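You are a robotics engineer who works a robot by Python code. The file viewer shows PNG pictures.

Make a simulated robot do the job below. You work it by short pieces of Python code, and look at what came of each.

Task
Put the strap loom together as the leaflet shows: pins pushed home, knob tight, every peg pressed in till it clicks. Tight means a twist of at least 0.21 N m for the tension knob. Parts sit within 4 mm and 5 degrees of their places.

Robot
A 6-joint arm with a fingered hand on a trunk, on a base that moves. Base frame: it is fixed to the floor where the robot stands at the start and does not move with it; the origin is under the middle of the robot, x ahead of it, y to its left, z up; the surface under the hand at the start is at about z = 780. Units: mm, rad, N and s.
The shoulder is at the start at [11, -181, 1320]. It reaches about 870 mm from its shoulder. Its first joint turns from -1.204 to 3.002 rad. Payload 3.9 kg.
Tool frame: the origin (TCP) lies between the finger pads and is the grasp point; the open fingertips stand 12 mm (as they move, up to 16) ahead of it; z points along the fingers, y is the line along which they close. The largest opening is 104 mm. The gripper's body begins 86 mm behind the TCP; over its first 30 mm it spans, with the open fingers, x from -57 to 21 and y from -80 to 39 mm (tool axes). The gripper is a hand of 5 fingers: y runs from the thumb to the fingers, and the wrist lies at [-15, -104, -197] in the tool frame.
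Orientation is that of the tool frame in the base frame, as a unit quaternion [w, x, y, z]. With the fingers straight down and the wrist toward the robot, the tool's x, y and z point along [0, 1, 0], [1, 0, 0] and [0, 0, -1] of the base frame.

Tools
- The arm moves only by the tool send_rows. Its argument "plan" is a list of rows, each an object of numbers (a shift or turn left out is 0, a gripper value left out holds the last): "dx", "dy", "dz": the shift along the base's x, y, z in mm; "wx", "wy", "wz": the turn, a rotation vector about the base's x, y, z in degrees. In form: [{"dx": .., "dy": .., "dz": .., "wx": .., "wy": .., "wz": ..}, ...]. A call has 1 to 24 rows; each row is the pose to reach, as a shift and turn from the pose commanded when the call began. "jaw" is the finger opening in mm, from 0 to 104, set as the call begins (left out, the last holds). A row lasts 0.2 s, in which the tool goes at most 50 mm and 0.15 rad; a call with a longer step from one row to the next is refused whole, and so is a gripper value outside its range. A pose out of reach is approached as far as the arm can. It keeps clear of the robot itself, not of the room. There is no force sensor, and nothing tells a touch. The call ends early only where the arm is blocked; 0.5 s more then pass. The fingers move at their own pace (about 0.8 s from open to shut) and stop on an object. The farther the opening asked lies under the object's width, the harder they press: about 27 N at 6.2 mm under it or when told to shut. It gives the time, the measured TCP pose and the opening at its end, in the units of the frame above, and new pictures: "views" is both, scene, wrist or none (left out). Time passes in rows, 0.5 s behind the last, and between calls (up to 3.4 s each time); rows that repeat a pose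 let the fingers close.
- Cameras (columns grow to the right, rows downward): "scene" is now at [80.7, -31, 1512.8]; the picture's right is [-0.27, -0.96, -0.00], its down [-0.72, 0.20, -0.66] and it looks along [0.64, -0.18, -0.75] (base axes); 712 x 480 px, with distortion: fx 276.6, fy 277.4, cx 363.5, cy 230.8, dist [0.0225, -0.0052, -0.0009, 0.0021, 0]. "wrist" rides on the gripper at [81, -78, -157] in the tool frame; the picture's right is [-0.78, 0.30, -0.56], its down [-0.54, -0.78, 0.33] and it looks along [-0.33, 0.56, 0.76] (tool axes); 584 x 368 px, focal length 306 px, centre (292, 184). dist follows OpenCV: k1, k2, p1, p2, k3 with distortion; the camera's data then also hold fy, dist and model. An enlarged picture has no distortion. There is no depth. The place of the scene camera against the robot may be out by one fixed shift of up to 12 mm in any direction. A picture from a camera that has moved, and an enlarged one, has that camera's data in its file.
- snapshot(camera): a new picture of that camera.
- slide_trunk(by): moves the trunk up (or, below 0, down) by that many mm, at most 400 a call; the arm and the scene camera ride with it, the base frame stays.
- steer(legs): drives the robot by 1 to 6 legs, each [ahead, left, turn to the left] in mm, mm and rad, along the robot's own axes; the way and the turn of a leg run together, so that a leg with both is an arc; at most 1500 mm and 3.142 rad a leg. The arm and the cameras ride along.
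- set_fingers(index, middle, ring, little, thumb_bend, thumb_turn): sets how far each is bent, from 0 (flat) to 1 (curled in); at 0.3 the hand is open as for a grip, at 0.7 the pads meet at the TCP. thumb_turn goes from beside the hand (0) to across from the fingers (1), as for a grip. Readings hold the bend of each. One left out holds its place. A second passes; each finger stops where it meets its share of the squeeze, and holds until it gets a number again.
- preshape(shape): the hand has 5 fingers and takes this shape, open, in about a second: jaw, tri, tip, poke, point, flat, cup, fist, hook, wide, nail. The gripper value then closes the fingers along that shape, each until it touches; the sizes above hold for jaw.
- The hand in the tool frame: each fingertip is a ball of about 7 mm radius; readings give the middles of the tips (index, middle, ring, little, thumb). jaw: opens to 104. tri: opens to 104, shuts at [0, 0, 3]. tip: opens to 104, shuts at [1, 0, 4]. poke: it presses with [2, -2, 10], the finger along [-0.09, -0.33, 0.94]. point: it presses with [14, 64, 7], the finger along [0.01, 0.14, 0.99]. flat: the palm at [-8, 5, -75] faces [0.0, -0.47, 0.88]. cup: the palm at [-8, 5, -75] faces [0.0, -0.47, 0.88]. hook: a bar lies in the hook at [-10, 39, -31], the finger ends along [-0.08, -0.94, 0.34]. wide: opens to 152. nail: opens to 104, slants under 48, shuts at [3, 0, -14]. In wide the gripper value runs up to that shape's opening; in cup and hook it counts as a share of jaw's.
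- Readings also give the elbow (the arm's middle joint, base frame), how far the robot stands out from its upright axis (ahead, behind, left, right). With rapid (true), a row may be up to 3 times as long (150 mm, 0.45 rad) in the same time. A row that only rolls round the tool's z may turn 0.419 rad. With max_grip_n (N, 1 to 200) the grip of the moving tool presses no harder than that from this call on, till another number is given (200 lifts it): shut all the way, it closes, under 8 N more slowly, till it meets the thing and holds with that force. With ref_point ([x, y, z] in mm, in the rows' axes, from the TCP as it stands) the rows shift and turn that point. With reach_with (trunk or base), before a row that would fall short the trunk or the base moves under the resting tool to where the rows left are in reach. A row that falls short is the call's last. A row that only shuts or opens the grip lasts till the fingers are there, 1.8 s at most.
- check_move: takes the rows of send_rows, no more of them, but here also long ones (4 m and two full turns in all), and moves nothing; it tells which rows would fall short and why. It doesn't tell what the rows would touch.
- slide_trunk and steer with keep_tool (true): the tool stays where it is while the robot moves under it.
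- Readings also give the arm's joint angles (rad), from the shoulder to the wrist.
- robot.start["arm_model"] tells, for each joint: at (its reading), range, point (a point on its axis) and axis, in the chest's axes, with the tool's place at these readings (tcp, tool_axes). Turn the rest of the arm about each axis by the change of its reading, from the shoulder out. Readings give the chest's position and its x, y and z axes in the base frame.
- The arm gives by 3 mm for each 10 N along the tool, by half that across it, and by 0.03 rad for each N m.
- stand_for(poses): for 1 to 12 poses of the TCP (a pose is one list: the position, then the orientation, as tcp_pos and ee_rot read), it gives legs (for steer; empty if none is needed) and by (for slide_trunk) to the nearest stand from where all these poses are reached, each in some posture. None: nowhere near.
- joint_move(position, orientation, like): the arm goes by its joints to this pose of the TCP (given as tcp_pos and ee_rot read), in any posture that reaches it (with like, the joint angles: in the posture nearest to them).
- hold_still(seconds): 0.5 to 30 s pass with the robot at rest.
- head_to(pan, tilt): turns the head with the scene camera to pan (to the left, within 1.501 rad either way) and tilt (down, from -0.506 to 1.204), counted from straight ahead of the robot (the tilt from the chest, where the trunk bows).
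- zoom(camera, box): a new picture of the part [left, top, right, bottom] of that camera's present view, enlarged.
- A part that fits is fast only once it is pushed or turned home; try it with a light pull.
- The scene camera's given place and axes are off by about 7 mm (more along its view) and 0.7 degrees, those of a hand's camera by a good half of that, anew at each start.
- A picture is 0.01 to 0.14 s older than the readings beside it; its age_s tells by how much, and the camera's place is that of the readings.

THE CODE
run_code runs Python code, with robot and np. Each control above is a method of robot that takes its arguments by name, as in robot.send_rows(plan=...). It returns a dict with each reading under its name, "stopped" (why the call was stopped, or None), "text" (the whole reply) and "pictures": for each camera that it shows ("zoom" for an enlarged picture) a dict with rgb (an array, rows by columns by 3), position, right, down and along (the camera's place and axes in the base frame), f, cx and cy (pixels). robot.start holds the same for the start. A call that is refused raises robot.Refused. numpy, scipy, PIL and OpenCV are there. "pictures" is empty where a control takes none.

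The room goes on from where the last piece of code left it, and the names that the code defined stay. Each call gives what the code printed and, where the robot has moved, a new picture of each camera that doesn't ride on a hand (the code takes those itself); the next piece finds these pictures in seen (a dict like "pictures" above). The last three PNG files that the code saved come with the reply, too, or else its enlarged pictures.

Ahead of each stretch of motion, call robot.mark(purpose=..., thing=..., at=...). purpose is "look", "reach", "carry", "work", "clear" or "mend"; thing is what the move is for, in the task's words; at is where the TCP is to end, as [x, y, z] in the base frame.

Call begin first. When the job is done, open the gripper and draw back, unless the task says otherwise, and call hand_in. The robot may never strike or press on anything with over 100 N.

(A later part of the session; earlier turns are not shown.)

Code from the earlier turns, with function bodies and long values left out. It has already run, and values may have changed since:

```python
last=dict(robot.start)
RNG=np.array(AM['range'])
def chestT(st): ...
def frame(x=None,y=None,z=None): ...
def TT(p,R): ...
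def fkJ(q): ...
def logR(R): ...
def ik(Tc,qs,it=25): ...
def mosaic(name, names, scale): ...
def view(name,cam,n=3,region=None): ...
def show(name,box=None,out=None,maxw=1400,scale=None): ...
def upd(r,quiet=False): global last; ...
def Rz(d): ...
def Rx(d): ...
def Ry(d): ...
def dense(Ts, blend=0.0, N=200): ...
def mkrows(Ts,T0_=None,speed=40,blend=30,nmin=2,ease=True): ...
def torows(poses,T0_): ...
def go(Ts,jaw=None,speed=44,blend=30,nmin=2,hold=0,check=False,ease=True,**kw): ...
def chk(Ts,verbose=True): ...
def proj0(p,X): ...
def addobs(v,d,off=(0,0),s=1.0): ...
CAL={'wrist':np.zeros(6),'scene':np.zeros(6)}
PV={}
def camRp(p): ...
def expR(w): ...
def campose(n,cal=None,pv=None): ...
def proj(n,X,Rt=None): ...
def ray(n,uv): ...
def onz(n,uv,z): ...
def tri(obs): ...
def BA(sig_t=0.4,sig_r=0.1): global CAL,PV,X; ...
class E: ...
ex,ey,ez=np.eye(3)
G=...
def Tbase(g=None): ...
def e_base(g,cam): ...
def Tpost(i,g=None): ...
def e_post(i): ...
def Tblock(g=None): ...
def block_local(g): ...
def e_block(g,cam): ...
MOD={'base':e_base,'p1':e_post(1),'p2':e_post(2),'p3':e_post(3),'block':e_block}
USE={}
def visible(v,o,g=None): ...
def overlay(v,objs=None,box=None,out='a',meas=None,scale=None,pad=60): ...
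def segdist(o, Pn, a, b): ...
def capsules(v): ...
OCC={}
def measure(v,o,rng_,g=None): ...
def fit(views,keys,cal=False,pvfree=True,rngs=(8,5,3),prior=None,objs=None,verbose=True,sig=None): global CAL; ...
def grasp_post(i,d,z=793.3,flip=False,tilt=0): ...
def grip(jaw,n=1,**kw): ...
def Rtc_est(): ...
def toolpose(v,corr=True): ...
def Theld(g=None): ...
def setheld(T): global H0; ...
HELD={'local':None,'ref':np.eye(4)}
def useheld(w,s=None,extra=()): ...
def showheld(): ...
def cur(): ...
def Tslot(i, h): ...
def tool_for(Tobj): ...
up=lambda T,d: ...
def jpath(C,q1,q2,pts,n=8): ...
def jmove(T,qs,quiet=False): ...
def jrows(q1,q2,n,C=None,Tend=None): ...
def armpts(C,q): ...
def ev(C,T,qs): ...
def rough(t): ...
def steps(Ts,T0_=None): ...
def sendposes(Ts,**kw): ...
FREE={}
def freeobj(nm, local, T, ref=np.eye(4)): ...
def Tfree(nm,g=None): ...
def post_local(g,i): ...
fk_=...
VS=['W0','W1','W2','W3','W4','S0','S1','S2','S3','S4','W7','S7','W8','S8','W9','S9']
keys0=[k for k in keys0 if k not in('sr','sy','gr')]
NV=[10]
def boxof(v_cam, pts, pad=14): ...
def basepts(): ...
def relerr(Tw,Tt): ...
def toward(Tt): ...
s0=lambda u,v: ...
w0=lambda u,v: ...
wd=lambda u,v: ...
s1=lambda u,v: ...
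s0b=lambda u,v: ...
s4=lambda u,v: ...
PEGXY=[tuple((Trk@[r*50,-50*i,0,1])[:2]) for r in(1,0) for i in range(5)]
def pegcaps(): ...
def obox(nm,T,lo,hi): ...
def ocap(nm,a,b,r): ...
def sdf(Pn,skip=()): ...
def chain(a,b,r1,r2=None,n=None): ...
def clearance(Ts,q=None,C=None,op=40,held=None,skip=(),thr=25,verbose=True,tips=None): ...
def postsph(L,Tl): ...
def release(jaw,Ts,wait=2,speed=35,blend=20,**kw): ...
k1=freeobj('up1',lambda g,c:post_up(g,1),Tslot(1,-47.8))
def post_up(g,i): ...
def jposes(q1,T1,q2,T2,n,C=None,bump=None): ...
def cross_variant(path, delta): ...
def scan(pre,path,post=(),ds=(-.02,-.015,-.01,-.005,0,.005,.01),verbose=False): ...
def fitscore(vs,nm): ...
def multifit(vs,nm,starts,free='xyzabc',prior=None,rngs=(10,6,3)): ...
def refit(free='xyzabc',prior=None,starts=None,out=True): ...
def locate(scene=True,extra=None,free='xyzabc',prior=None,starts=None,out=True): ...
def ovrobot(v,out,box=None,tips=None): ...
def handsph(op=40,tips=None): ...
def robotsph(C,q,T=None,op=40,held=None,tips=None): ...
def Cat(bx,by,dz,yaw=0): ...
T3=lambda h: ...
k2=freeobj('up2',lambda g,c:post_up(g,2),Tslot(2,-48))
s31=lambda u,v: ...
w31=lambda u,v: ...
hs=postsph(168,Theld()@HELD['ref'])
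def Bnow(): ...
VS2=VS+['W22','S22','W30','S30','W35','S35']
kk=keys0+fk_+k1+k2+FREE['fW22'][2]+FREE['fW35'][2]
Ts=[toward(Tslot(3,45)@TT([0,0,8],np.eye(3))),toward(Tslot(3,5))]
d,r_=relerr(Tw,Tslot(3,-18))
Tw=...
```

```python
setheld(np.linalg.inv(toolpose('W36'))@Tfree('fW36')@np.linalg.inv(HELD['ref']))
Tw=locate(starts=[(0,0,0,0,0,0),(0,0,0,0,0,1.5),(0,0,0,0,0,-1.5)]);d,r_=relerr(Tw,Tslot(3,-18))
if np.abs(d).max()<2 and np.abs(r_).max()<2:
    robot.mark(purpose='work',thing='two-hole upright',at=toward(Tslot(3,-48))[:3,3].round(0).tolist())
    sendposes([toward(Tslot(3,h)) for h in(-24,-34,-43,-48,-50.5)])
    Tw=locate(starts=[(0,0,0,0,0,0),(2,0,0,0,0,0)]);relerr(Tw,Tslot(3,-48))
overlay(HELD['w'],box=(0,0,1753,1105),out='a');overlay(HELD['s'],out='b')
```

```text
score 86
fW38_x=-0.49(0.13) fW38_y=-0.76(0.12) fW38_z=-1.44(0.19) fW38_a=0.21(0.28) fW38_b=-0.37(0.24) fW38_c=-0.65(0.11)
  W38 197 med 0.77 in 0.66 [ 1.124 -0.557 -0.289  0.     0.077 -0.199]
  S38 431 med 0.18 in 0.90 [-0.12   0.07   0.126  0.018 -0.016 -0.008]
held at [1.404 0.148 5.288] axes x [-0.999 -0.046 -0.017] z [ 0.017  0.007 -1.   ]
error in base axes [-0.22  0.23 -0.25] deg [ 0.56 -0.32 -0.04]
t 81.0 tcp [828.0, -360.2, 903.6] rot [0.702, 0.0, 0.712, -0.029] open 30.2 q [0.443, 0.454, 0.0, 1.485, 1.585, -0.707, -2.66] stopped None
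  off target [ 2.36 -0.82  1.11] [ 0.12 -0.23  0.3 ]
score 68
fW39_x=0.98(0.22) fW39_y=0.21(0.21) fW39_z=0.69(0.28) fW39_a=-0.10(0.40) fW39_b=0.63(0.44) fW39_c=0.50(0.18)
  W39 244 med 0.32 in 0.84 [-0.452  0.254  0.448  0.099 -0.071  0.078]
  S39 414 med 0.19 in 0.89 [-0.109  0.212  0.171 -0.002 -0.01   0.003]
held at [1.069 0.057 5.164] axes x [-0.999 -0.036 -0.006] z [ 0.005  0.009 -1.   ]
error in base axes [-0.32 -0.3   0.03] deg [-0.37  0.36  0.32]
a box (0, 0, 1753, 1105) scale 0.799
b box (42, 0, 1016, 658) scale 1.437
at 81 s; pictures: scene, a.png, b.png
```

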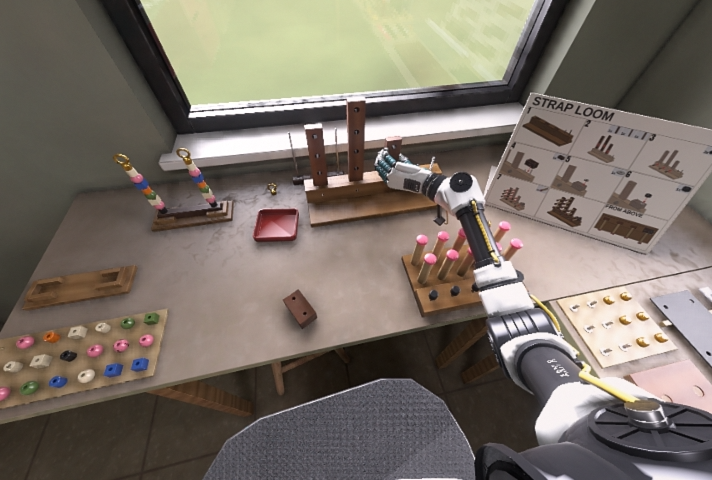

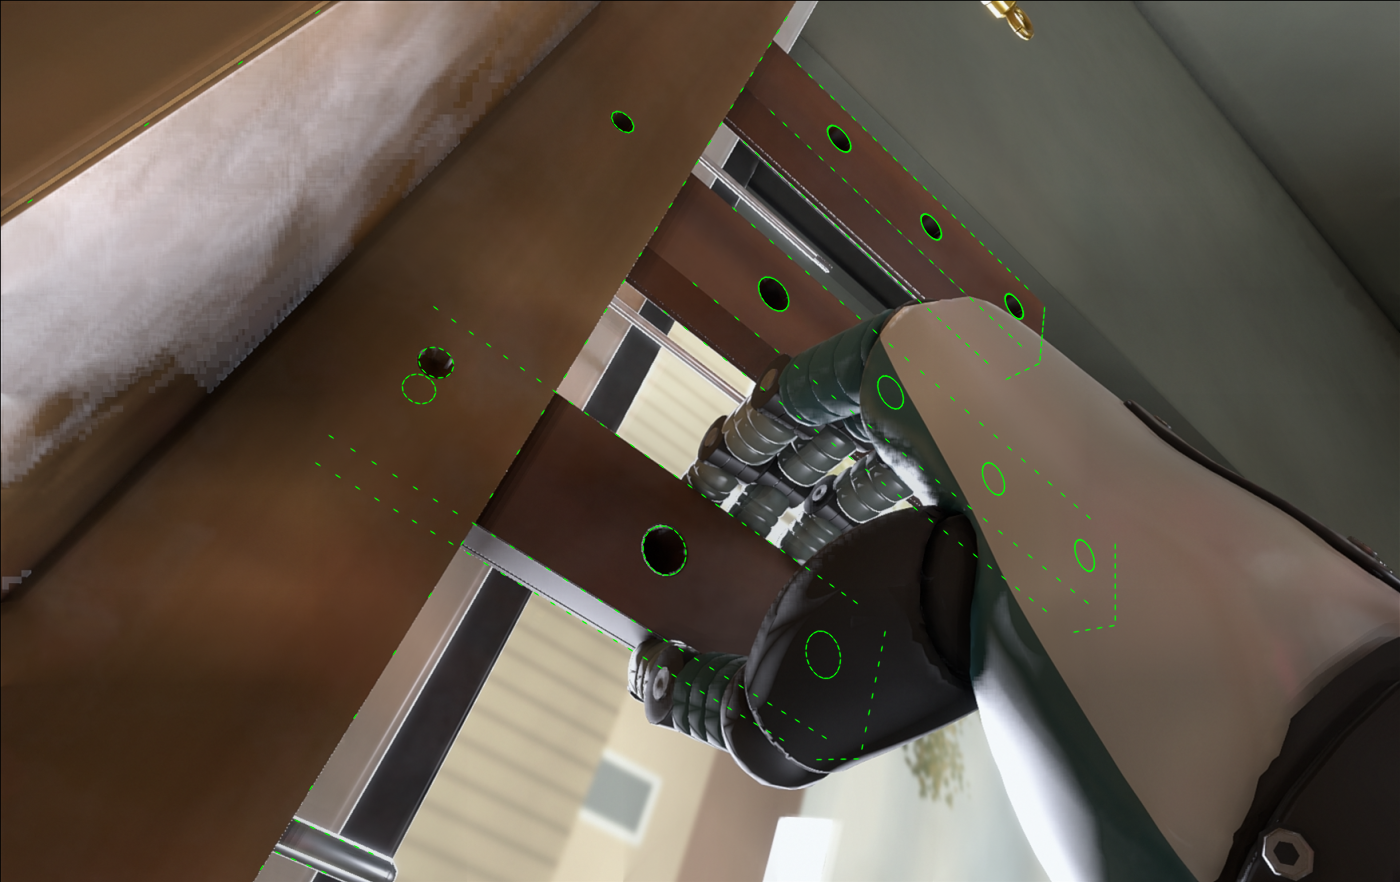

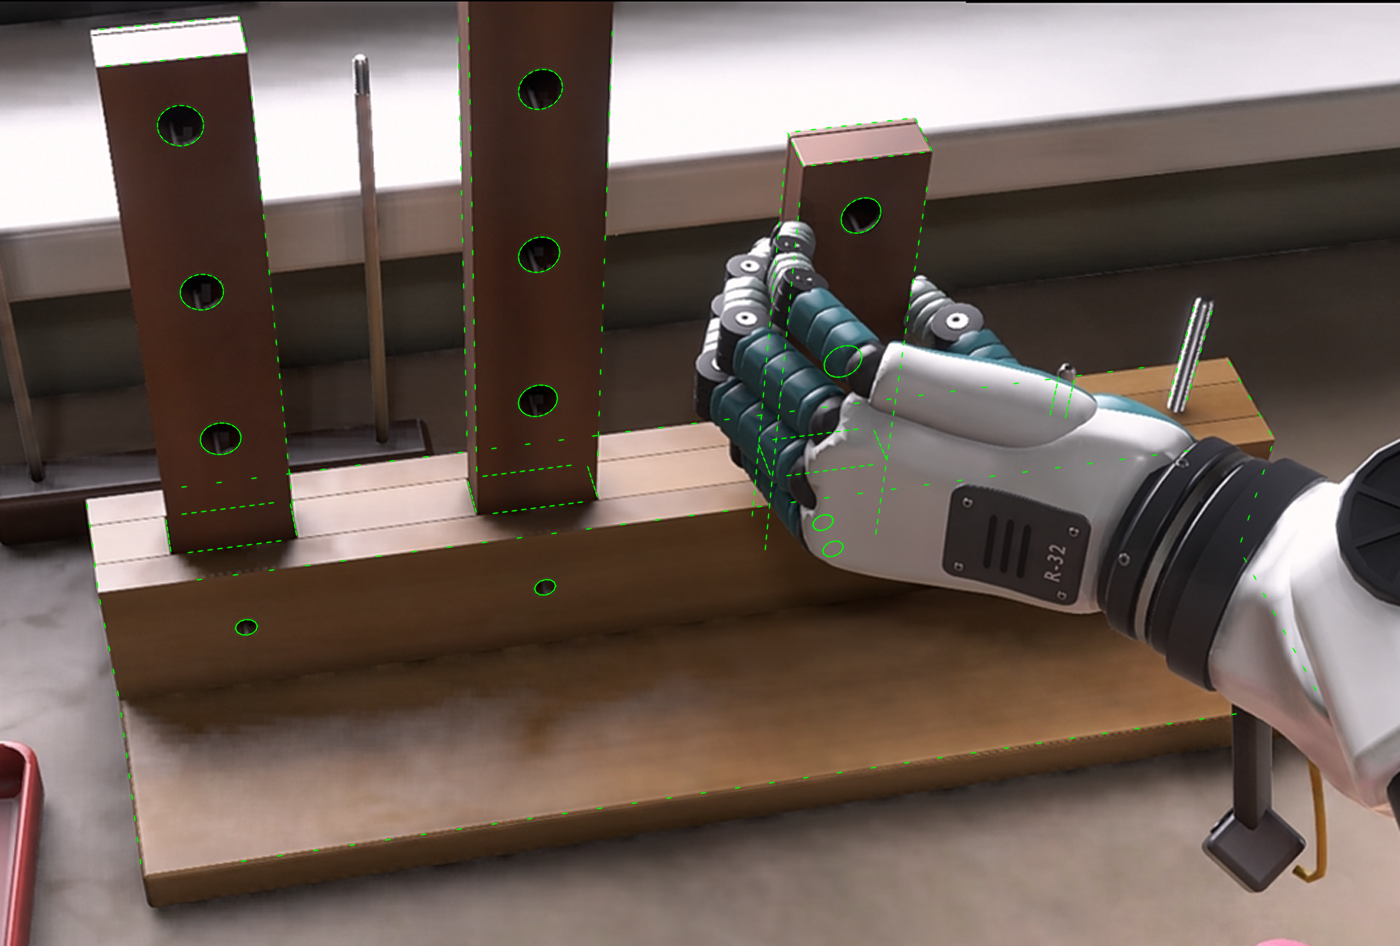

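```python
view('S40','scene',6,(390,215,540,325));NV[0]=40
G.update(qr=8.5,qh=15.,qs=2.9,qL=46.,er=9.5,ecr=11.5,ech=6.5,eL=95.,etr=5.9,etL=15.)
def pin_local(g,c,shaft=None):
    # z from the head's underside toward the tip
    e=E();e.cyl([0,0,-g['qh']+2.5],[0,0,-1.5],g['qr'],c,8);e.cyl([0,0,2 if shaft else 4],[0,0,shaft or g['qL']-4],g['qs'],c,8 if shaft else 16)
    return e
def peg_local(g,c,lo=3):
    # z from the shoulder toward the tenon; the cap is at -eL
    e=E();e.cyl([0,0,-g['eL']+8],[0,0,-lo],g['er'],c,20);e.cyl([0,0,-g['eL']-g['ech']+1.5],[0,0,-g['eL']-0.8],g['ecr'],c,5)
    e.circ([0,0,-g['eL']],ex,ey,g['ecr'],ez,28,side=True);e.circ([0,0,0],ex,ey,g['er'],ez,24,side=True);return e
Rdown=frame(x=[0,1,0],z=[0,0,-1])
PINS=[(458.7,-336.2),(455.6,-386),(452.5,-435.8)]
kp=[]
for i,(x,y) in enumerate(PINS): kp+=[k for k in freeobj(f'pin{i}',lambda g,c:pin_local(g,c,15),TT([x,y,827],Rdown)) if k[-1] in 'xyab']
ke=[]
for i,(x,y) in enumerate(PEGXY): ke+=[k for k in freeobj(f'peg{i}',peg_local,TT([x,y,796.4],Rdown)) if k[-1] in 'xyab']
G['eL']=92.
RV=['W0','S0','S1','S3','S7','S9','S40'];oldUSE={v:USE.get(v) for v in RV};oldOCC={v:OCC.get(v) for v in RV}
for v in RV: USE[v]=[f'pin{i}' for i in range(3)];OCC[v]=[]
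overlay('S40',out='a');overlay('W0',out='b')
show('S40',out='c',scale=1.4)
```

```text
a box (174, 347, 601, 565) scale 3.279
b box (295, 472, 728, 800) scale 3.049
at 81 s; pictures: a.png, b.png, c.png
```

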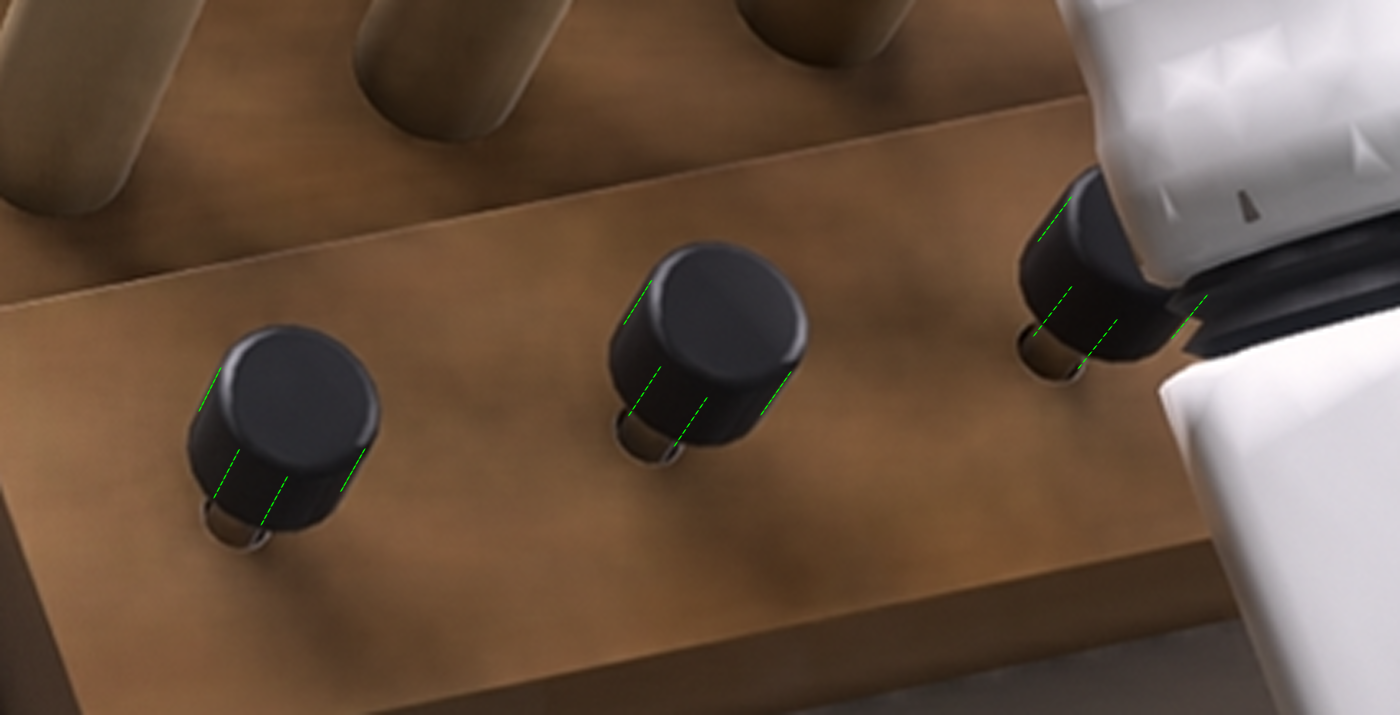

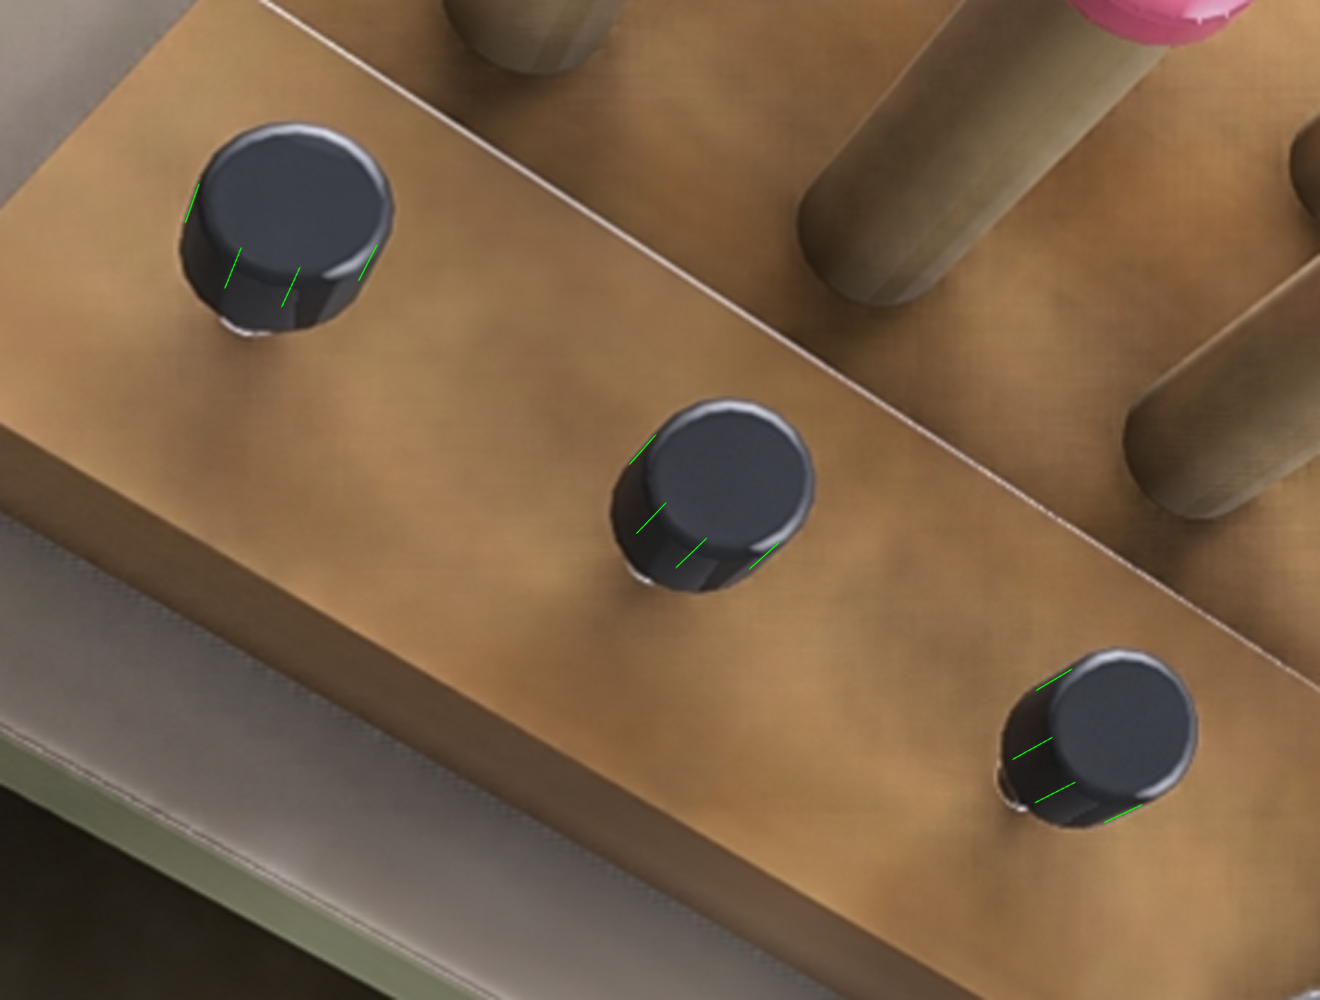

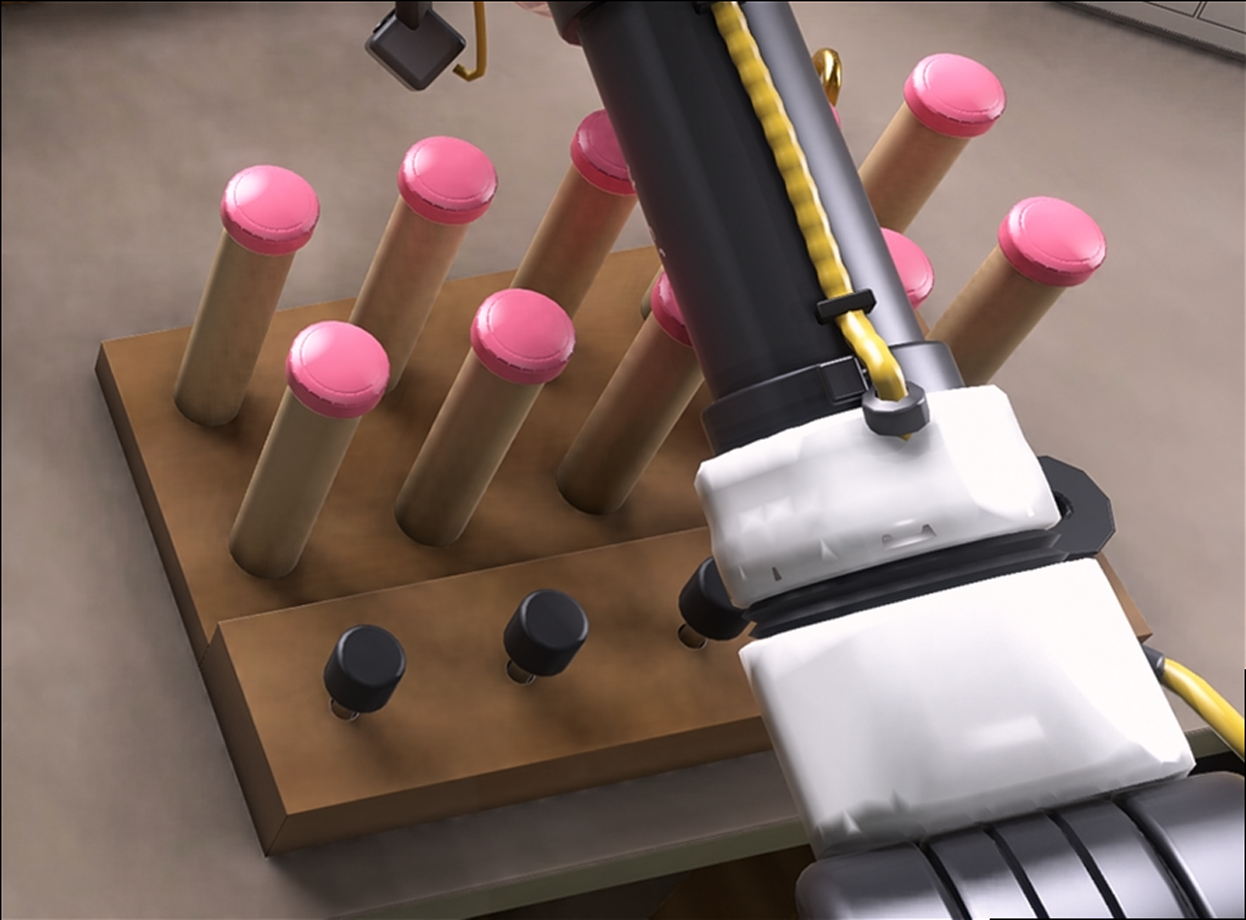

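```python
def torus(e,z,R_,f,sg,cam,n=28):
    # silhouette of a rounded rim; sg: side of the z axis that the rim faces
    a=(np.arange(n)+.5)*2*np.pi/n;rad=np.c_[np.cos(a),np.sin(a),0*a];t=np.c_[-np.sin(a),np.cos(a),0*a];p=rad*(R_-f)+[0,0,z-sg*f]
    v=cam-p;v/=np.linalg.norm(v,axis=1,keepdims=True);nn=np.cross(t,v);nn/=np.linalg.norm(nn,axis=1,keepdims=True)+1e-9
    nn*=np.sign((nn*(rad+sg*ez)).sum(1))[:,None];ok=((nn*rad).sum(1)>0.02)&(nn[:,2]*sg>0.02)
    w=np.where(ok[:,None],v,-v);e.p.append(p+f*nn);e.t.append(t);e.n1.append(w);e.n2.append(w);e.k.append(np.zeros(n,int))
def pin_local(g,c,shaft=None):
    e=E();e.cyl([0,0,-g['qh']+2.5],[0,0,-2],g['qr'],c,6);torus(e,-g['qh'],g['qr'],1.8,-1,c);torus(e,0,g['qr'],1.0,1,c)
    if shaft is None: e.cyl([0,0,8],[0,0,g['qL']-4],g['qs'],c,18)
    return e
def peg_local(g,c,lo=3):
    e=E();e.cyl([0,0,-g['eL']+14],[0,0,-lo],g['er'],c,20);e.cyl([0,0,-g['eL']-g['ech']+1.5],[0,0,-g['eL']-0.8],g['ecr'],c,3)
    torus(e,-g['eL'],g['ecr'],0.4,1,c);torus(e,-g['eL']-g['ech'],g['ecr'],1.5,-1,c);torus(e,0,g['er'],0.6,1,c);return e
G.update(qz=827.,ez=796.4,ech=7.5)
def rackobj(nm,local,x,y,zk):
    ks=[nm+'_'+c for c in 'xyab'];G.update(dict(zip(ks,(x,y,0.,0.))))
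    def Tof(g): return TT([g[ks[0]],g[ks[1]],g[zk]],expR(np.radians([g[ks[2]],g[ks[3]],0]))@Rdown)
    def m(g,cam):
        T=Tof(g);return local(g,T[:3,:3].T@(cam-T[:3,3])).out(T)
    MOD[nm]=m;RK[nm]=Tof;return ks
RK={};kp=[];ke=[]
for i,(x,y) in enumerate(PINS): kp+=rackobj(f'pin{i}',lambda g,c:pin_local(g,c,15),x,y,'qz')
for i,(x,y) in enumerate(PEGXY): ke+=rackobj(f'peg{i}',peg_local,x,y,'ez')
for v in RV: USE[v]=[f'pin{i}' for i in range(3)]
fit(RV,kp+['qz','qr','qh'],pvfree=False,rngs=(6,4,3),prior={k:(0,0.7) for k in kp if k[-1] in'ab'})
overlay('S40',out='a')
for v in RV: USE[v]=[f'peg{i}' for i in range(10)]
fit(RV,ke+['ez','er','ecr','ech','eL'],pvfree=False,rngs=(8,5,3),prior={k:(0,0.7) for k in ke if k[-1] in'ab'})
overlay('S40',out='b');overlay('W0',out='c')
for v in RV:
    if oldUSE[v] is not None: USE[v]=oldUSE[v];OCC[v]=oldOCC[v]
```

```text
pin0_x=459.10(0.09) pin0_y=-336.47(0.09) pin0_a=0.07(0.53) pin0_b=-0.09(0.54) pin1_x=456.39(0.09) pin1_y=-386.41(0.10) pin1_a=-0.03(0.56) pin1_b=-0.02(0.53) pin2_x=453.78(0.09) pin2_y=-436.36(0.12) pin2_a=-0.03(0.61) pin2_b=0.03(0.52) qz=825.48(0.11) qr=8.81(0.03) qh=16.41(0.14)
  W0 114 med 0.30 in 0.84 [-0.032  0.074 -0.335  0.017  0.104  0.035]
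  S0 118 med 0.37 in 0.79 [ 0.066 -0.088  0.004 -0.02   0.012  0.018]
  S1 119 med 0.15 in 0.95 [-0.016 -0.294  0.007  0.016  0.008 -0.009]
  S3 38 med 0.13 in 0.97 [ 0.035  0.298 -0.107 -0.017  0.005  0.012]
  S7 77 med 0.18 in 0.95 [-0.131  0.262  0.113 -0.024  0.015  0.006]
  S9 117 med 0.21 in 0.96 [ 0.053 -0.118 -0.084  0.003 -0.018  0.006]
  S40 78 med 0.58 in 0.82 None
a box (170, 334, 606, 567) scale 3.211
peg0_x=564.16(0.11) peg0_y=-342.31(0.11) peg0_a=-0.06(0.08) peg0_b=-0.09(0.09) peg1_x=561.46(0.12) peg1_y=-392.29(0.13) peg1_a=-0.10(0.10) peg1_b=0.03(0.09) peg2_x=558.94(0.12) peg2_y=-442.18(0.15) peg2_a=-0.04(0.11) peg2_b=-0.07(0.09) peg3_x=556.35(0.13) peg3_y=-492.26(0.19) peg3_a=-0.22(0.14) peg3_b=-0.18(0.10) peg4_x=553.28(0.17) peg4_y=-541.64(0.28) peg4_a=0.10(0.20) peg4_b=0.08(0.13) peg5_x=514.20(0.09) peg5_y=-339.55(0.09) peg5_a=0.01(0.07) peg5_b=-0.01(0.07) peg6_x=511.65(0.09) peg6_y=-389.66(0.10) peg6_a=-0.07(0.08) peg6_b=-0.05(0.08) peg7_x=508.94(0.09) peg7_y=-439.60(0.12) peg7_a=-0.11(0.09) peg7_b=0.01(0.07) peg8_x=506.26(0.09) peg8_y=-489.44(0.13) peg8_a=-0.00(0.10) peg8_b=0.03(0.08) peg9_x=503.69(0.11) peg9_y=-539.46(0.15) peg9_a=-0.20(0.12) peg9_b=-0.19(0.09) ez=795.30(0.09) er=9.91(0.01) ecr=12.35(0.03) ech=7.17(0.09) eL=92.37(0.13)
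  W0 711 med 0.39 in 0.85 [-0.032  0.074 -0.335  0.017  0.104  0.035]
  S0 712 med 0.31 in 0.86 [ 0.066 -0.088  0.004 -0.02   0.012  0.018]
  S1 219 med 0.16 in 0.89 [-0.016 -0.294  0.007  0.016  0.008 -0.009]
  S3 532 med 0.22 in 0.86 [ 0.035  0.298 -0.107 -0.017  0.005  0.012]
  S7 694 med 0.21 in 0.89 [-0.131  0.262  0.113 -0.024  0.015  0.006]
  S9 702 med 0.28 in 0.87 [ 0.053 -0.118 -0.084  0.003 -0.018  0.006]
  S40 386 med 0.57 in 0.72 None
b box (63, 0, 848, 472) scale 1.783
c box (379, 153, 1134, 825) scale 1.488
at 81 s; pictures: a.png, b.png, c.png
```

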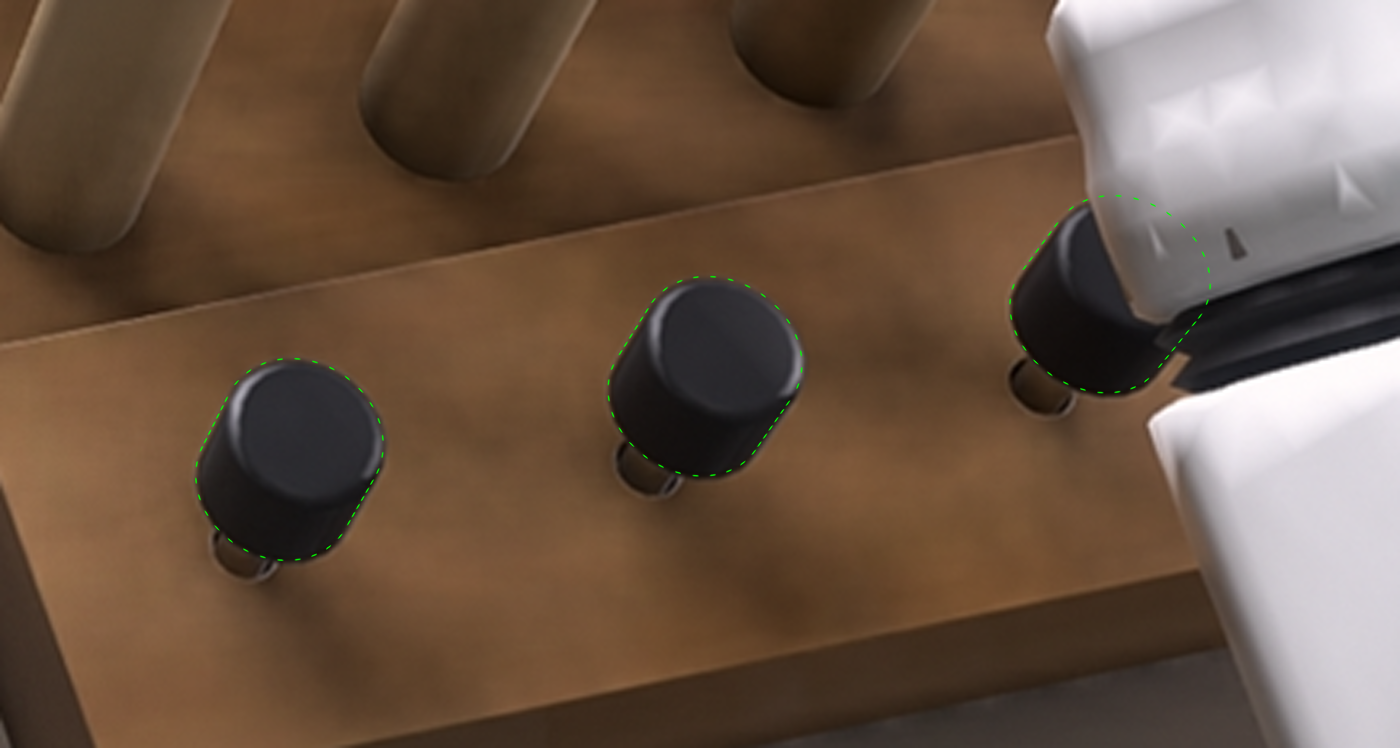

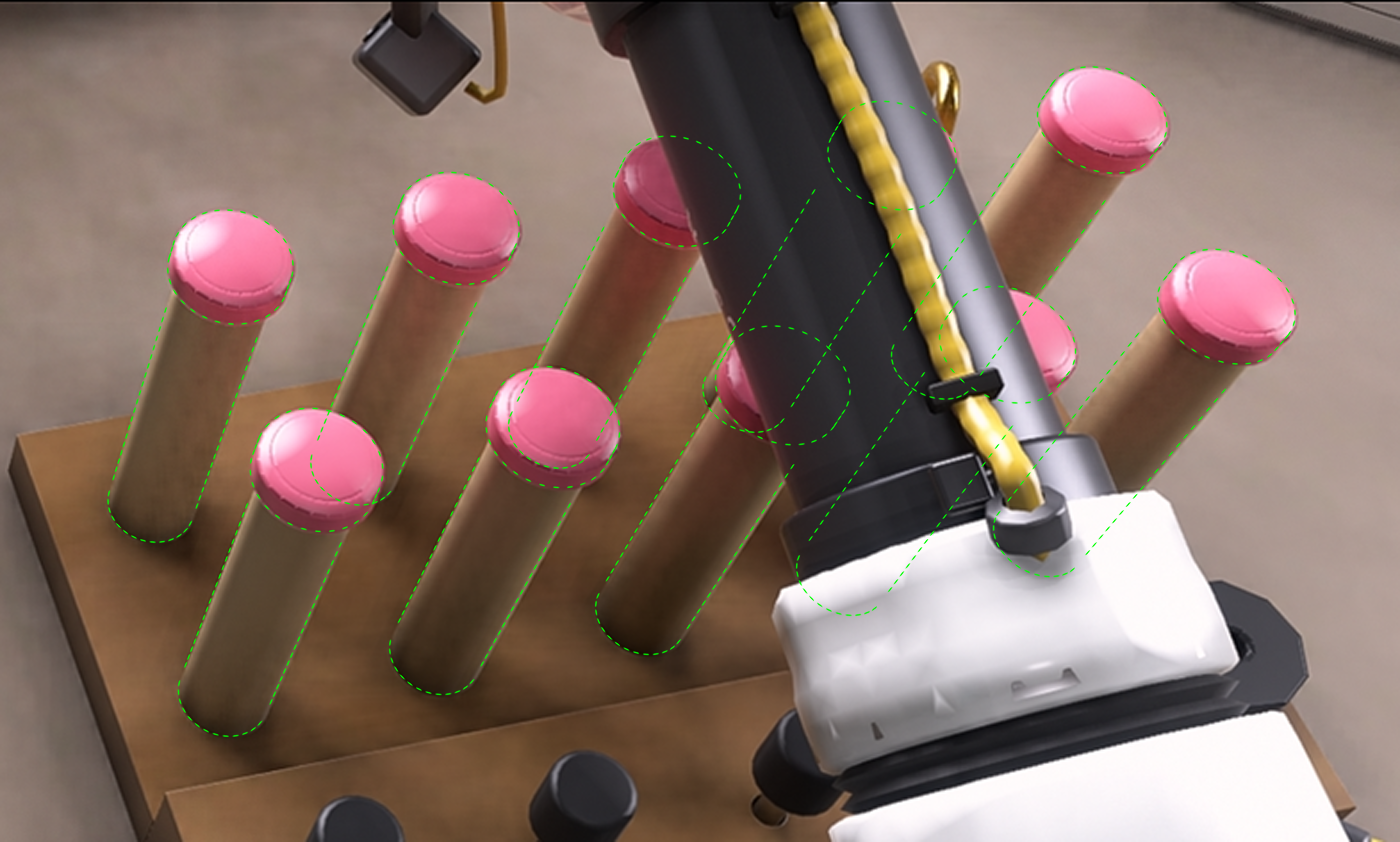

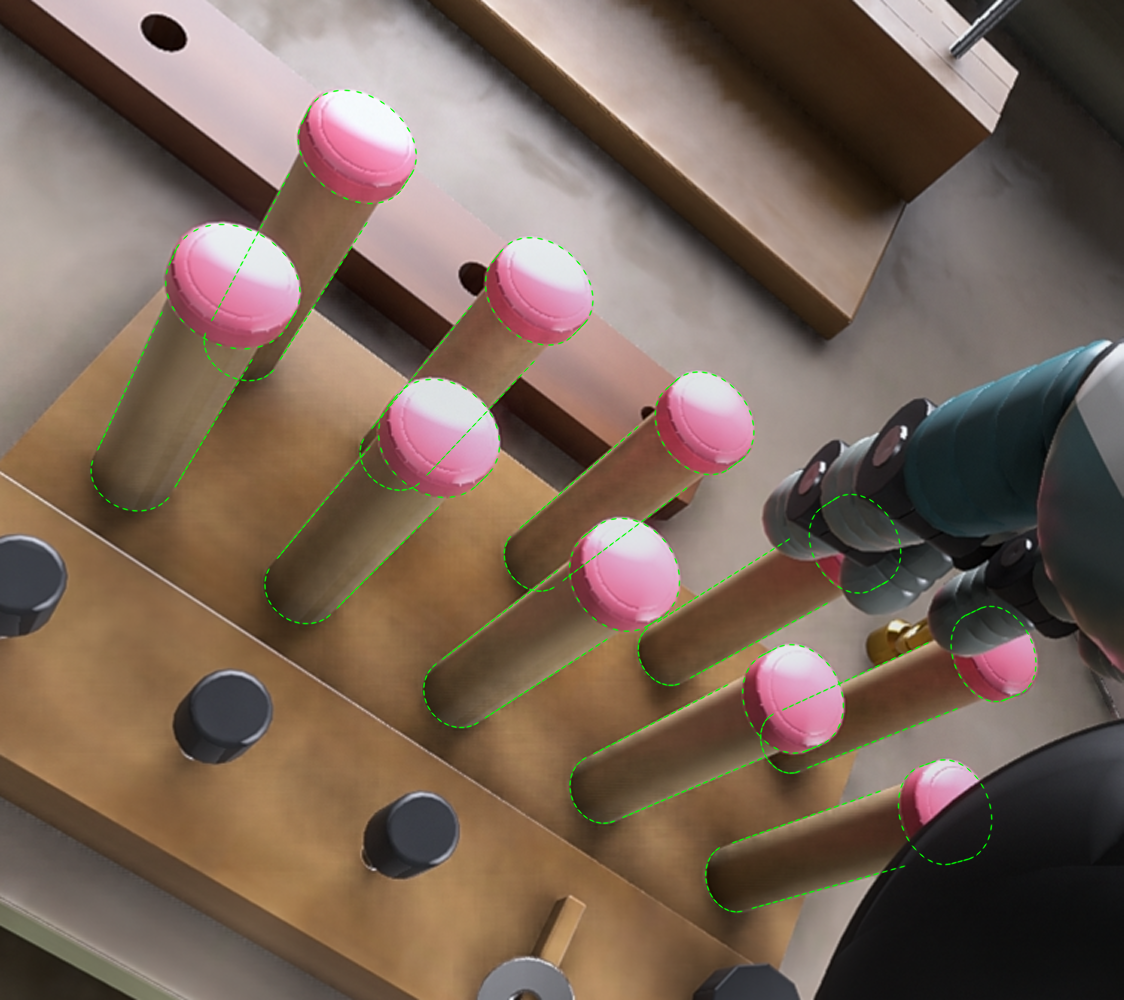

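```python
PEGXY=[(G[f'peg{i}_x'],G[f'peg{i}_y']) for i in range(10)]
for i,(x,y) in enumerate(PEGXY): ocap(f'peg{i}',[x,y,797],[x,y,880],10.5);obox(f'cap{i}',TT([x,y,888],np.eye(3)),[-11,-11,0],[11,11,9])
Trk=TT([G['peg5_x'],G['peg5_y'],795.3],Rz(-3.05));obox('rack',Trk,[-24,-225,-15],[76,25,0]);obox('rack2',Trk,[-79,-225,-15],[-24,25,13.5])
for i in range(3): ocap(f'pin{i}',[G[f'pin{i}_x'],G[f'pin{i}_y'],820],[G[f'pin{i}_x'],G[f'pin{i}_y'],834],9.5)
obox('knob',TT([457,-542.5,809],np.eye(3)),[-20,-20,0],[20,20,20]);obox('washer',TT([436,-485,809],np.eye(3)),[-12,-12,0],[35,12,10])
obox('post3',Tslot(3,-48),[0,-20,-9],[168,20,9])
def Hpin(th,s=-9.5):
    # pin frame in the tool frame: axis leaning by th toward the index side; pinch point s along the pin
    R=Ry(th);return TT(np.array([0.5,0,3.5])-R[:,2]*s,R)
def Tpin_rack(i,psi): return TT(RK[f'pin{i}'](G)[:3,3],Rz(psi)@frame(x=[-1,0,0],z=[0,0,-1]))
def Tpin_hole(i,gap,rho=0): return Tbase()@TT([-gap,G[f'm{i+1}'],-G['pz']],Rx(rho)@frame(x=[0,0,1],z=[1,0,0]))
qP=np.array([-.1,.8,0,2.0,1.0,-1.0,-1.6]);qH=np.array([.5,.2,0,1.3,-.6,-1.2,1.9])
tipT=[[1,20,4],[-11,59,4],[-28,60,0],[-43,57,-19],[0,-20,3]]
for st in [(140,60,-130,0),(140,0,-130,0),(144,-83,-130,0)]:
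  Cc=Cat(*st);print(st)
  for th,psi,rho in[(45,-10,-15),(45,-20,-25)]:
    H=np.linalg.inv(Hpin(th));print(' ',th,psi,rho)
    for i in(0,2):
        for T,qs in[(Tpin_rack(i,psi)@H,qP),(Tpin_hole(i,0,rho)@H,qH)]:
            w,_=clearance([T],q=ik(np.linalg.inv(Cc)@T,qs,80)[0],C=Cc,tips=tipT,thr=18,verbose=False,skip=[f'pin{i}']);print('    ',ev(Cc,T,qs),{k[0][0]+':'+k[1]:v[0] for k,v in w.items()})
```

```text
(140, 60, -130, 0)
  45 -10 -15
     [-0.84, 1.23, 1.74, -0.13, 0.48, -0.09] e95 sv0.04 elbow [ 106. -430. 1095.] fore [ 298. -409.  860.] wrist [ 345. -422.  898.] {'h:rack2': 18, 'h:pin1': 11}
     [0.6, -0.23, 0.94, -1.37, -1.11, 2.31] e0 sv0.36 elbow [363. -41. 922.] fore [659.   6. 865.] wrist [667. -17. 922.] {'h:beam': 1, 'h:foot': 13, 'h:post1': 14}
     [-0.61, 1.57, 1.11, 2.86, -1.28, -2.93] e181 sv0.08 elbow [ 198. -448. 1167.] fore [ 398. -609. 1004.] wrist [ 355. -625.  963.] {'h:peg6': 13, 'h:cap6': 16, 'h:rack2': 18, 'h:pin1': 2, 'h:washer': 16}
     [0.56, 0.14, 1.03, -0.98, -0.94, 2.15] e0 sv0.34 elbow [ 355. -164.  910.] fore [ 656. -189.  867.] wrist [ 656. -217.  922.] {'h:beam': 1, 'h:foot': 13, 'h:post3': 14}
  45 -20 -25
     [-0.87, 1.24, 2.1, -0.63, -0.32, 0.46] e88 sv0.01 elbow [ 105. -431. 1100.] fore [ 300. -310.  899.] wrist [ 336. -296.  948.] {'h:rack2': 18, 'h:pin1': 14}
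     [0.62, -0.23, 0.82, -1.57, -1.13, 2.39] e0 sv0.33 elbow [367. -44. 925.] fore [655.   8. 837.] wrist [668.  -2. 897.] {'h:beam': 1, 'h:foot': 10, 'h:post1': 14, 'a:table': 15}
     [-1.05, 1.44, 1.55, 0.51, 0.74, -0.44] e99 sv0.03 elbow [ 148. -446. 1141.] fore [ 273. -481.  865.] wrist [ 318. -518.  887.] {'h:peg6': 3, 'h:cap6': 7, 'h:rack2': 18, 'h:pin1': -1, 'h:washer': 17}
     [0.56, 0.13, 0.94, -1.23, -0.91, 2.27] e0 sv0.32 elbow [ 355. -161.  909.] fore [ 650. -188.  837.] wrist [ 657. -202.  897.] {'h:beam': 1, 'h:foot': 10, 'h:post3': 14, 'a:table': 15}
(140, 0, -130, 0)
  45 -10 -15
     [-0.89, 1.19, 2.14, -0.48, -0.1, 0.15] e70 sv0.02 elbow [  91. -485. 1092.] fore [ 288. -357.  898.] wrist [ 329. -355.  945.] {'h:rack2': 18, 'h:pin1': 11}
     [0.64, -0.33, 0.83, -1.47, -1.16, 2.39] e0 sv0.34 elbow [367. -71. 936.] fore [654.   3. 865.] wrist [667. -17. 922.] {'h:beam': 1, 'h:foot': 13, 'h:post1': 14}
     [-0.82, 1.73, 1.34, 2.86, -1.0, -3.0] e150 sv0.01 elbow [ 235. -504. 1196.] fore [ 427. -603.  982.] wrist [ 381. -629.  950.] {'h:peg6': 13, 'h:cap6': 16, 'h:rack2': 18, 'h:pin1': 2, 'h:washer': 16}
     [0.55, 0.02, 1.07, -1.09, -1.0, 2.17] e0 sv0.36 elbow [ 353. -186.  905.] fore [ 655. -189.  867.] wrist [ 656. -217.  922.] {'h:beam': 1, 'h:foot': 13, 'h:post3': 14}
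  45 -20 -25
     [-0.87, 1.01, 2.31, -0.27, -0.36, -0.12] e57 sv0.01 elbow [  50. -458. 1058.] fore [ 272. -305.  917.] wrist [ 312. -326.  960.] {'h:rack2': 18, 'h:pin1': 14}
     [0.67, -0.32, 0.69, -1.65, -1.21, 2.47] e0 sv0.29 elbow [375. -74. 941.] fore [651.   5. 838.] wrist [668.  -2. 897.] {'h:beam': 1, 'h:foot': 10, 'h:post1': 14, 'a:table': 15}
     [-0.85, 1.17, 1.64, 0.18, 0.64, -0.35] e101 sv0.07 elbow [  91. -483. 1085.] fore [ 272. -494.  841.] wrist [ 314. -527.  872.] {'h:peg6': 3, 'h:cap6': 7, 'h:rack2': 18, 'h:pin1': -1, 'h:washer': 17}
     [0.55, 0.02, 0.97, -1.32, -0.98, 2.27] e0 sv0.34 elbow [ 353. -184.  905.] fore [ 650. -188.  837.] wrist [ 657. -202.  897.] {'h:beam': 1, 'h:foot': 10, 'h:post3': 14, 'a:table': 15}
(144, -83, -130, 0)
  45 -10 -15
     [-0.93, 1.08, 2.44, 0.0, -0.29, -0.44] e24 sv0.02 elbow [  63. -553. 1078.] fore [ 264. -366.  946.] wrist [ 310. -395.  975.] {'h:rack2': 18, 'h:pin1': 11}
     [0.72, -0.4, 0.62, -1.58, -1.27, 2.54] e35 sv0.27 elbow [ 386. -132.  959.] fore [653. -29. 857.] wrist [674. -43. 913.] {'h:beam': 1, 'h:foot': 13, 'h:post1': 14}
     [-0.9, 1.18, 2.12, -0.41, -0.08, 0.06] e83 sv0.01 elbow [  92. -567. 1091.] fore [ 288. -445.  893.] wrist [ 330. -447.  937.] {'h:peg6': 13, 'h:cap6': 16, 'h:rack2': 18, 'h:pin1': 2, 'h:washer': 16}
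     [0.54, -0.14, 1.07, -1.25, -1.07, 2.21] e0 sv0.38 elbow [ 352. -215.  905.] fore [ 653. -191.  866.] wrist [ 656. -217.  922.] {'h:beam': 1, 'h:foot': 13, 'h:post3': 14}
  45 -20 -25
     [-0.92, 0.98, 2.48, -0.13, -0.4, -0.29] e8 sv0.01 elbow [  41. -536. 1061.] fore [ 258. -354.  950.] wrist [ 300. -384.  985.] {'h:rack2': 18, 'h:pin1': 14}
     [0.8, -0.4, 0.4, -1.72, -1.35, 2.63] e23 sv0.18 elbow [ 403. -132.  976.] fore [648. -19. 835.] wrist [673. -20. 891.] {'h:beam': 1, 'h:foot': 10, 'h:post1': 14, 'a:table': 12}
     [-0.87, 0.99, 2.29, -0.34, -0.38, -0.07] e69 sv0.01 elbow [  48. -537. 1055.] fore [ 272. -390.  910.] wrist [ 310. -409.  955.] {'h:peg6': 3, 'h:cap6': 7, 'h:rack2': 18, 'h:pin1': -1, 'h:washer': 17}
     [0.54, -0.14, 0.97, -1.47, -1.06, 2.3] e0 sv0.36 elbow [ 353. -216.  906.] fore [ 648. -189.  837.] wrist [ 657. -202.  897.] {'h:beam': 1, 'h:foot': 10, 'h:post3': 14, 'a:table': 14}
at 81 s; pictures: none, as the robot has not moved
```

```python
def margin(C,T,seeds):
    best=None;Tc=np.linalg.inv(C)@T
    for qs in seeds:
        q,e=ik(Tc,qs,30)
        if e>0.5: continue
        J=fkJ(q)[2];sv=np.linalg.svd(J,compute_uv=False)[-1]
        if np.linalg.det(J)>0: continue
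        m=min(np.min(np.minimum(q-RNG[:,0],RNG[:,1]-q)[[0,3,4,5,6]])*0.8,(q[1]+0.2)*1.0,sv)
        if best is None or m>best[0]: best=(m,q)
    return best or (-1,None)
def cl(C,T,q,skip=(),tips=None,op=40,held=None):
    m=99
    for part,Sx in robotsph(C,q,T,op,held,tips).items():
        for nm,d in sdf(Sx[:,:3],skip).items():
            v=(d-Sx[:,3]).min()
            if v<m:m=v;who=(part,nm)
    return round(m),who if m<99 else None
# clearance of the hand alone at the rack and at the hole
def handcl(T,skip=(),tips=tipT):
    H=handsph(40,tips);Pn=H[:,:3]@T[:3,:3].T+T[:3,3];r={nm:(d-H[:,3]).min() for nm,d in sdf(Pn,skip).items()};k=min(r,key=r.get);return round(r[k]),k
for th in(-35,-25,30,40,50):
    H=np.linalg.inv(Hpin(th))
    print(th,'rack',[(psi,handcl(Tpin_rack(0,psi)@H,['pin0'])[0],handcl(Tpin_rack(1,psi)@H,['pin0','pin1'])[0],handcl(Tpin_rack(2,psi)@H,['pin0','pin1','pin2'])[0]) for psi in(range(-60,61,20) if th>0 else range(120,241,20))])
    print('   hole',[(rho,handcl(Tpin_hole(2,0,rho)@H,['beam','post3'])) for rho in((-15,0,15,30,45) if th>0 else (150,165,180,195,210))])
```

```text
-35 rack [(120, 19, 14, 14), (140, 18, 19, 10), (160, 9, 9, 1), (180, -6, -6, -5), (200, -3, -3, -2), (220, 1, 4, -4), (240, -7, -7, -7)]
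   hole [(150, (-3, 'foot')), (165, (10, 'post2')), (180, (14, 'post2')), (195, (14, 'foot')), (210, (3, 'table'))]
-25 rack [(120, 18, 10, 10), (140, 18, 18, 12), (160, 10, 10, 3), (180, -5, -5, 0), (200, -2, -3, 1), (220, 4, 4, 0), (240, -8, -8, -8)]
   hole [(150, (-2, 'foot')), (165, (13, 'post2')), (180, (10, 'rack')), (195, (-7, 'table')), (210, (-25, 'table'))]
30 rack [(-60, -7, -7, -7), (-40, 12, -10, -10), (-20, 13, -4, -4), (0, 9, 9, 15), (20, 8, 8, 17), (40, 12, 12, 18), (60, 7, 7, 6)]
   hole [(-15, (8, 'foot')), (0, (-8, 'foot')), (15, (-16, 'foot')), (30, (-18, 'foot')), (45, (-25, 'table'))]
40 rack [(-60, -2, -9, -9), (-40, 17, -8, -8), (-20, 14, 1, 1), (0, 8, 8, 16), (20, 5, 5, 17), (40, 8, 8, 18), (60, 11, 11, 11)]
   hole [(-15, (13, 'foot')), (0, (-1, 'foot')), (15, (-15, 'foot')), (30, (-16, 'foot')), (45, (-22, 'table'))]
50 rack [(-60, 2, -8, -8), (-40, 18, -5, -5), (-20, 14, 5, 5), (0, 8, 8, 16), (20, 3, 3, 16), (40, 4, 4, 18), (60, 12, 12, 12)]
   hole [(-15, (14, 'foot')), (0, (3, 'foot')), (15, (-12, 'foot')), (30, (-16, 'foot')), (45, (-19, 'table'))]
at 81 s; pictures: none, as the robot has not moved
```

```python
T1=up(cur(),50);T1[:3,3]+=[-8,0,0];T2=up(cur(),105);T2[:3,3]+=[-70,10,0]
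clearance(mkrows([T1,T2],speed=20,blend=20),op=60,thr=30)
robot.mark(purpose='clear',thing='two-hole upright',at=T2[:3,3].round(0).tolist())
release(60,[T1,T2],speed=38)
robot.mark(purpose='reach',thing='first pin',at=[459,-336,836])
r=upd(robot.preshape(shape='tip'));print(r['text'])
view('W41','wrist',3);view('S41','scene',6,(280,80,540,250));NV[0]=41
k3=freeobj('up3',lambda g,c:post_up(g,3),Tslot(3,-48));STATIC=['base','up1','up2','up3'];USE['W41']=USE['S41']=STATIC
fit(['W41','S41'],k3);relerr(Tfree('up3'),Tslot(3,-48));show('W41',out='a');show('S41',out='b')
```

```text
ikerr 0.1 q end [ 0.26  0.65  1.98  1.32 -0.61 -2.09] min [ 0.26  0.47  1.49  1.32 -0.71 -2.65] max [ 0.45  0.65  1.98  1.6  -0.61 -2.09] 
  close: {('hand', 'table'): (28, 0), ('hand', 'post3'): (9, 2), ('hand', 'post2'): (29, 0), ('hand', 'cap2'): (13, 7), ('hand', 'cap3'): (28, 0), ('arm', 'cap2'): (21, 0), ('arm', 'cap3'): (28, 0), ('hand', 'peg2'): (24, 6), ('hand', 'cap1'): (22, 7)}
t 83.7 tcp [757.5, -350.1, 1008.0] rot [0.7, 0.0, 0.714, -0.029] open 61.4 q [0.262, 0.635, 0.0, 1.993, 1.279, -0.634, -2.065] stopped None
  off target [ 0.13  0.69 -0.26] [-0.01  0.23  0.13]
t 84.6 tcp [757.1, -350.4, 1007.9] rot [0.701, 0.0, 0.713, -0.029] open 102.2 q [0.26, 0.637, 0.0, 1.993, 1.283, -0.63, -2.068] stopped None
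time: 84.6
tcp_pos: [757.1, -350.4, 1007.9]
ee_rot: [0.701, 0.0, 0.713, -0.029]
opening: 102.2
shape: tip
bend: [0.31, 0.92, 0.93, 0.93, 0.33, 0.97]
fingertips: [[0.0, 57.2, 3.4], [-8.6, -3.3, -44.8], [-24.2, -7.4, -52.3], [-36.4, -9.3, -57.3], [0.6, -59.4, 1.9]]
joint angles: [0.26, 0.637, 0.0, 1.993, 1.283, -0.63, -2.068]
elbow: [256.2, -458.2, 928.8]
trunk travel left (down, up): [-292.0, 165.0]
robot x, y, heading: [144.2, -82.5, 0.011]
stands out: [625.0, 317.0, 297.0, 455.0]
chest position: [135.2, -84.9, 1187.2]
chest axes: [[0.9972, 0.0114, -0.0734], [-0.0112, 0.9999, 0.0032], [0.0734, -0.0023, 0.9973]]
head pan, tilt: [-0.274, 0.838]
up3_x=0.06(0.10) up3_y=0.05(0.26) up3_z=-0.37(0.84) up3_a=0.95(0.27) up3_b=-0.19(0.36) up3_c=0.06(0.11)
  W41 483 med 0.30 in 0.90 [-0.527 -0.729  0.161  0.179  0.026 -0.065]
  S41 471 med 0.19 in 0.92 [-0.138  0.098  0.178  0.005 -0.008  0.015]
error in base axes [0.37 0.05 0.06] deg [-0.06 -0.19  0.95]
at 85 s; pictures: scene, a.png, b.png
```

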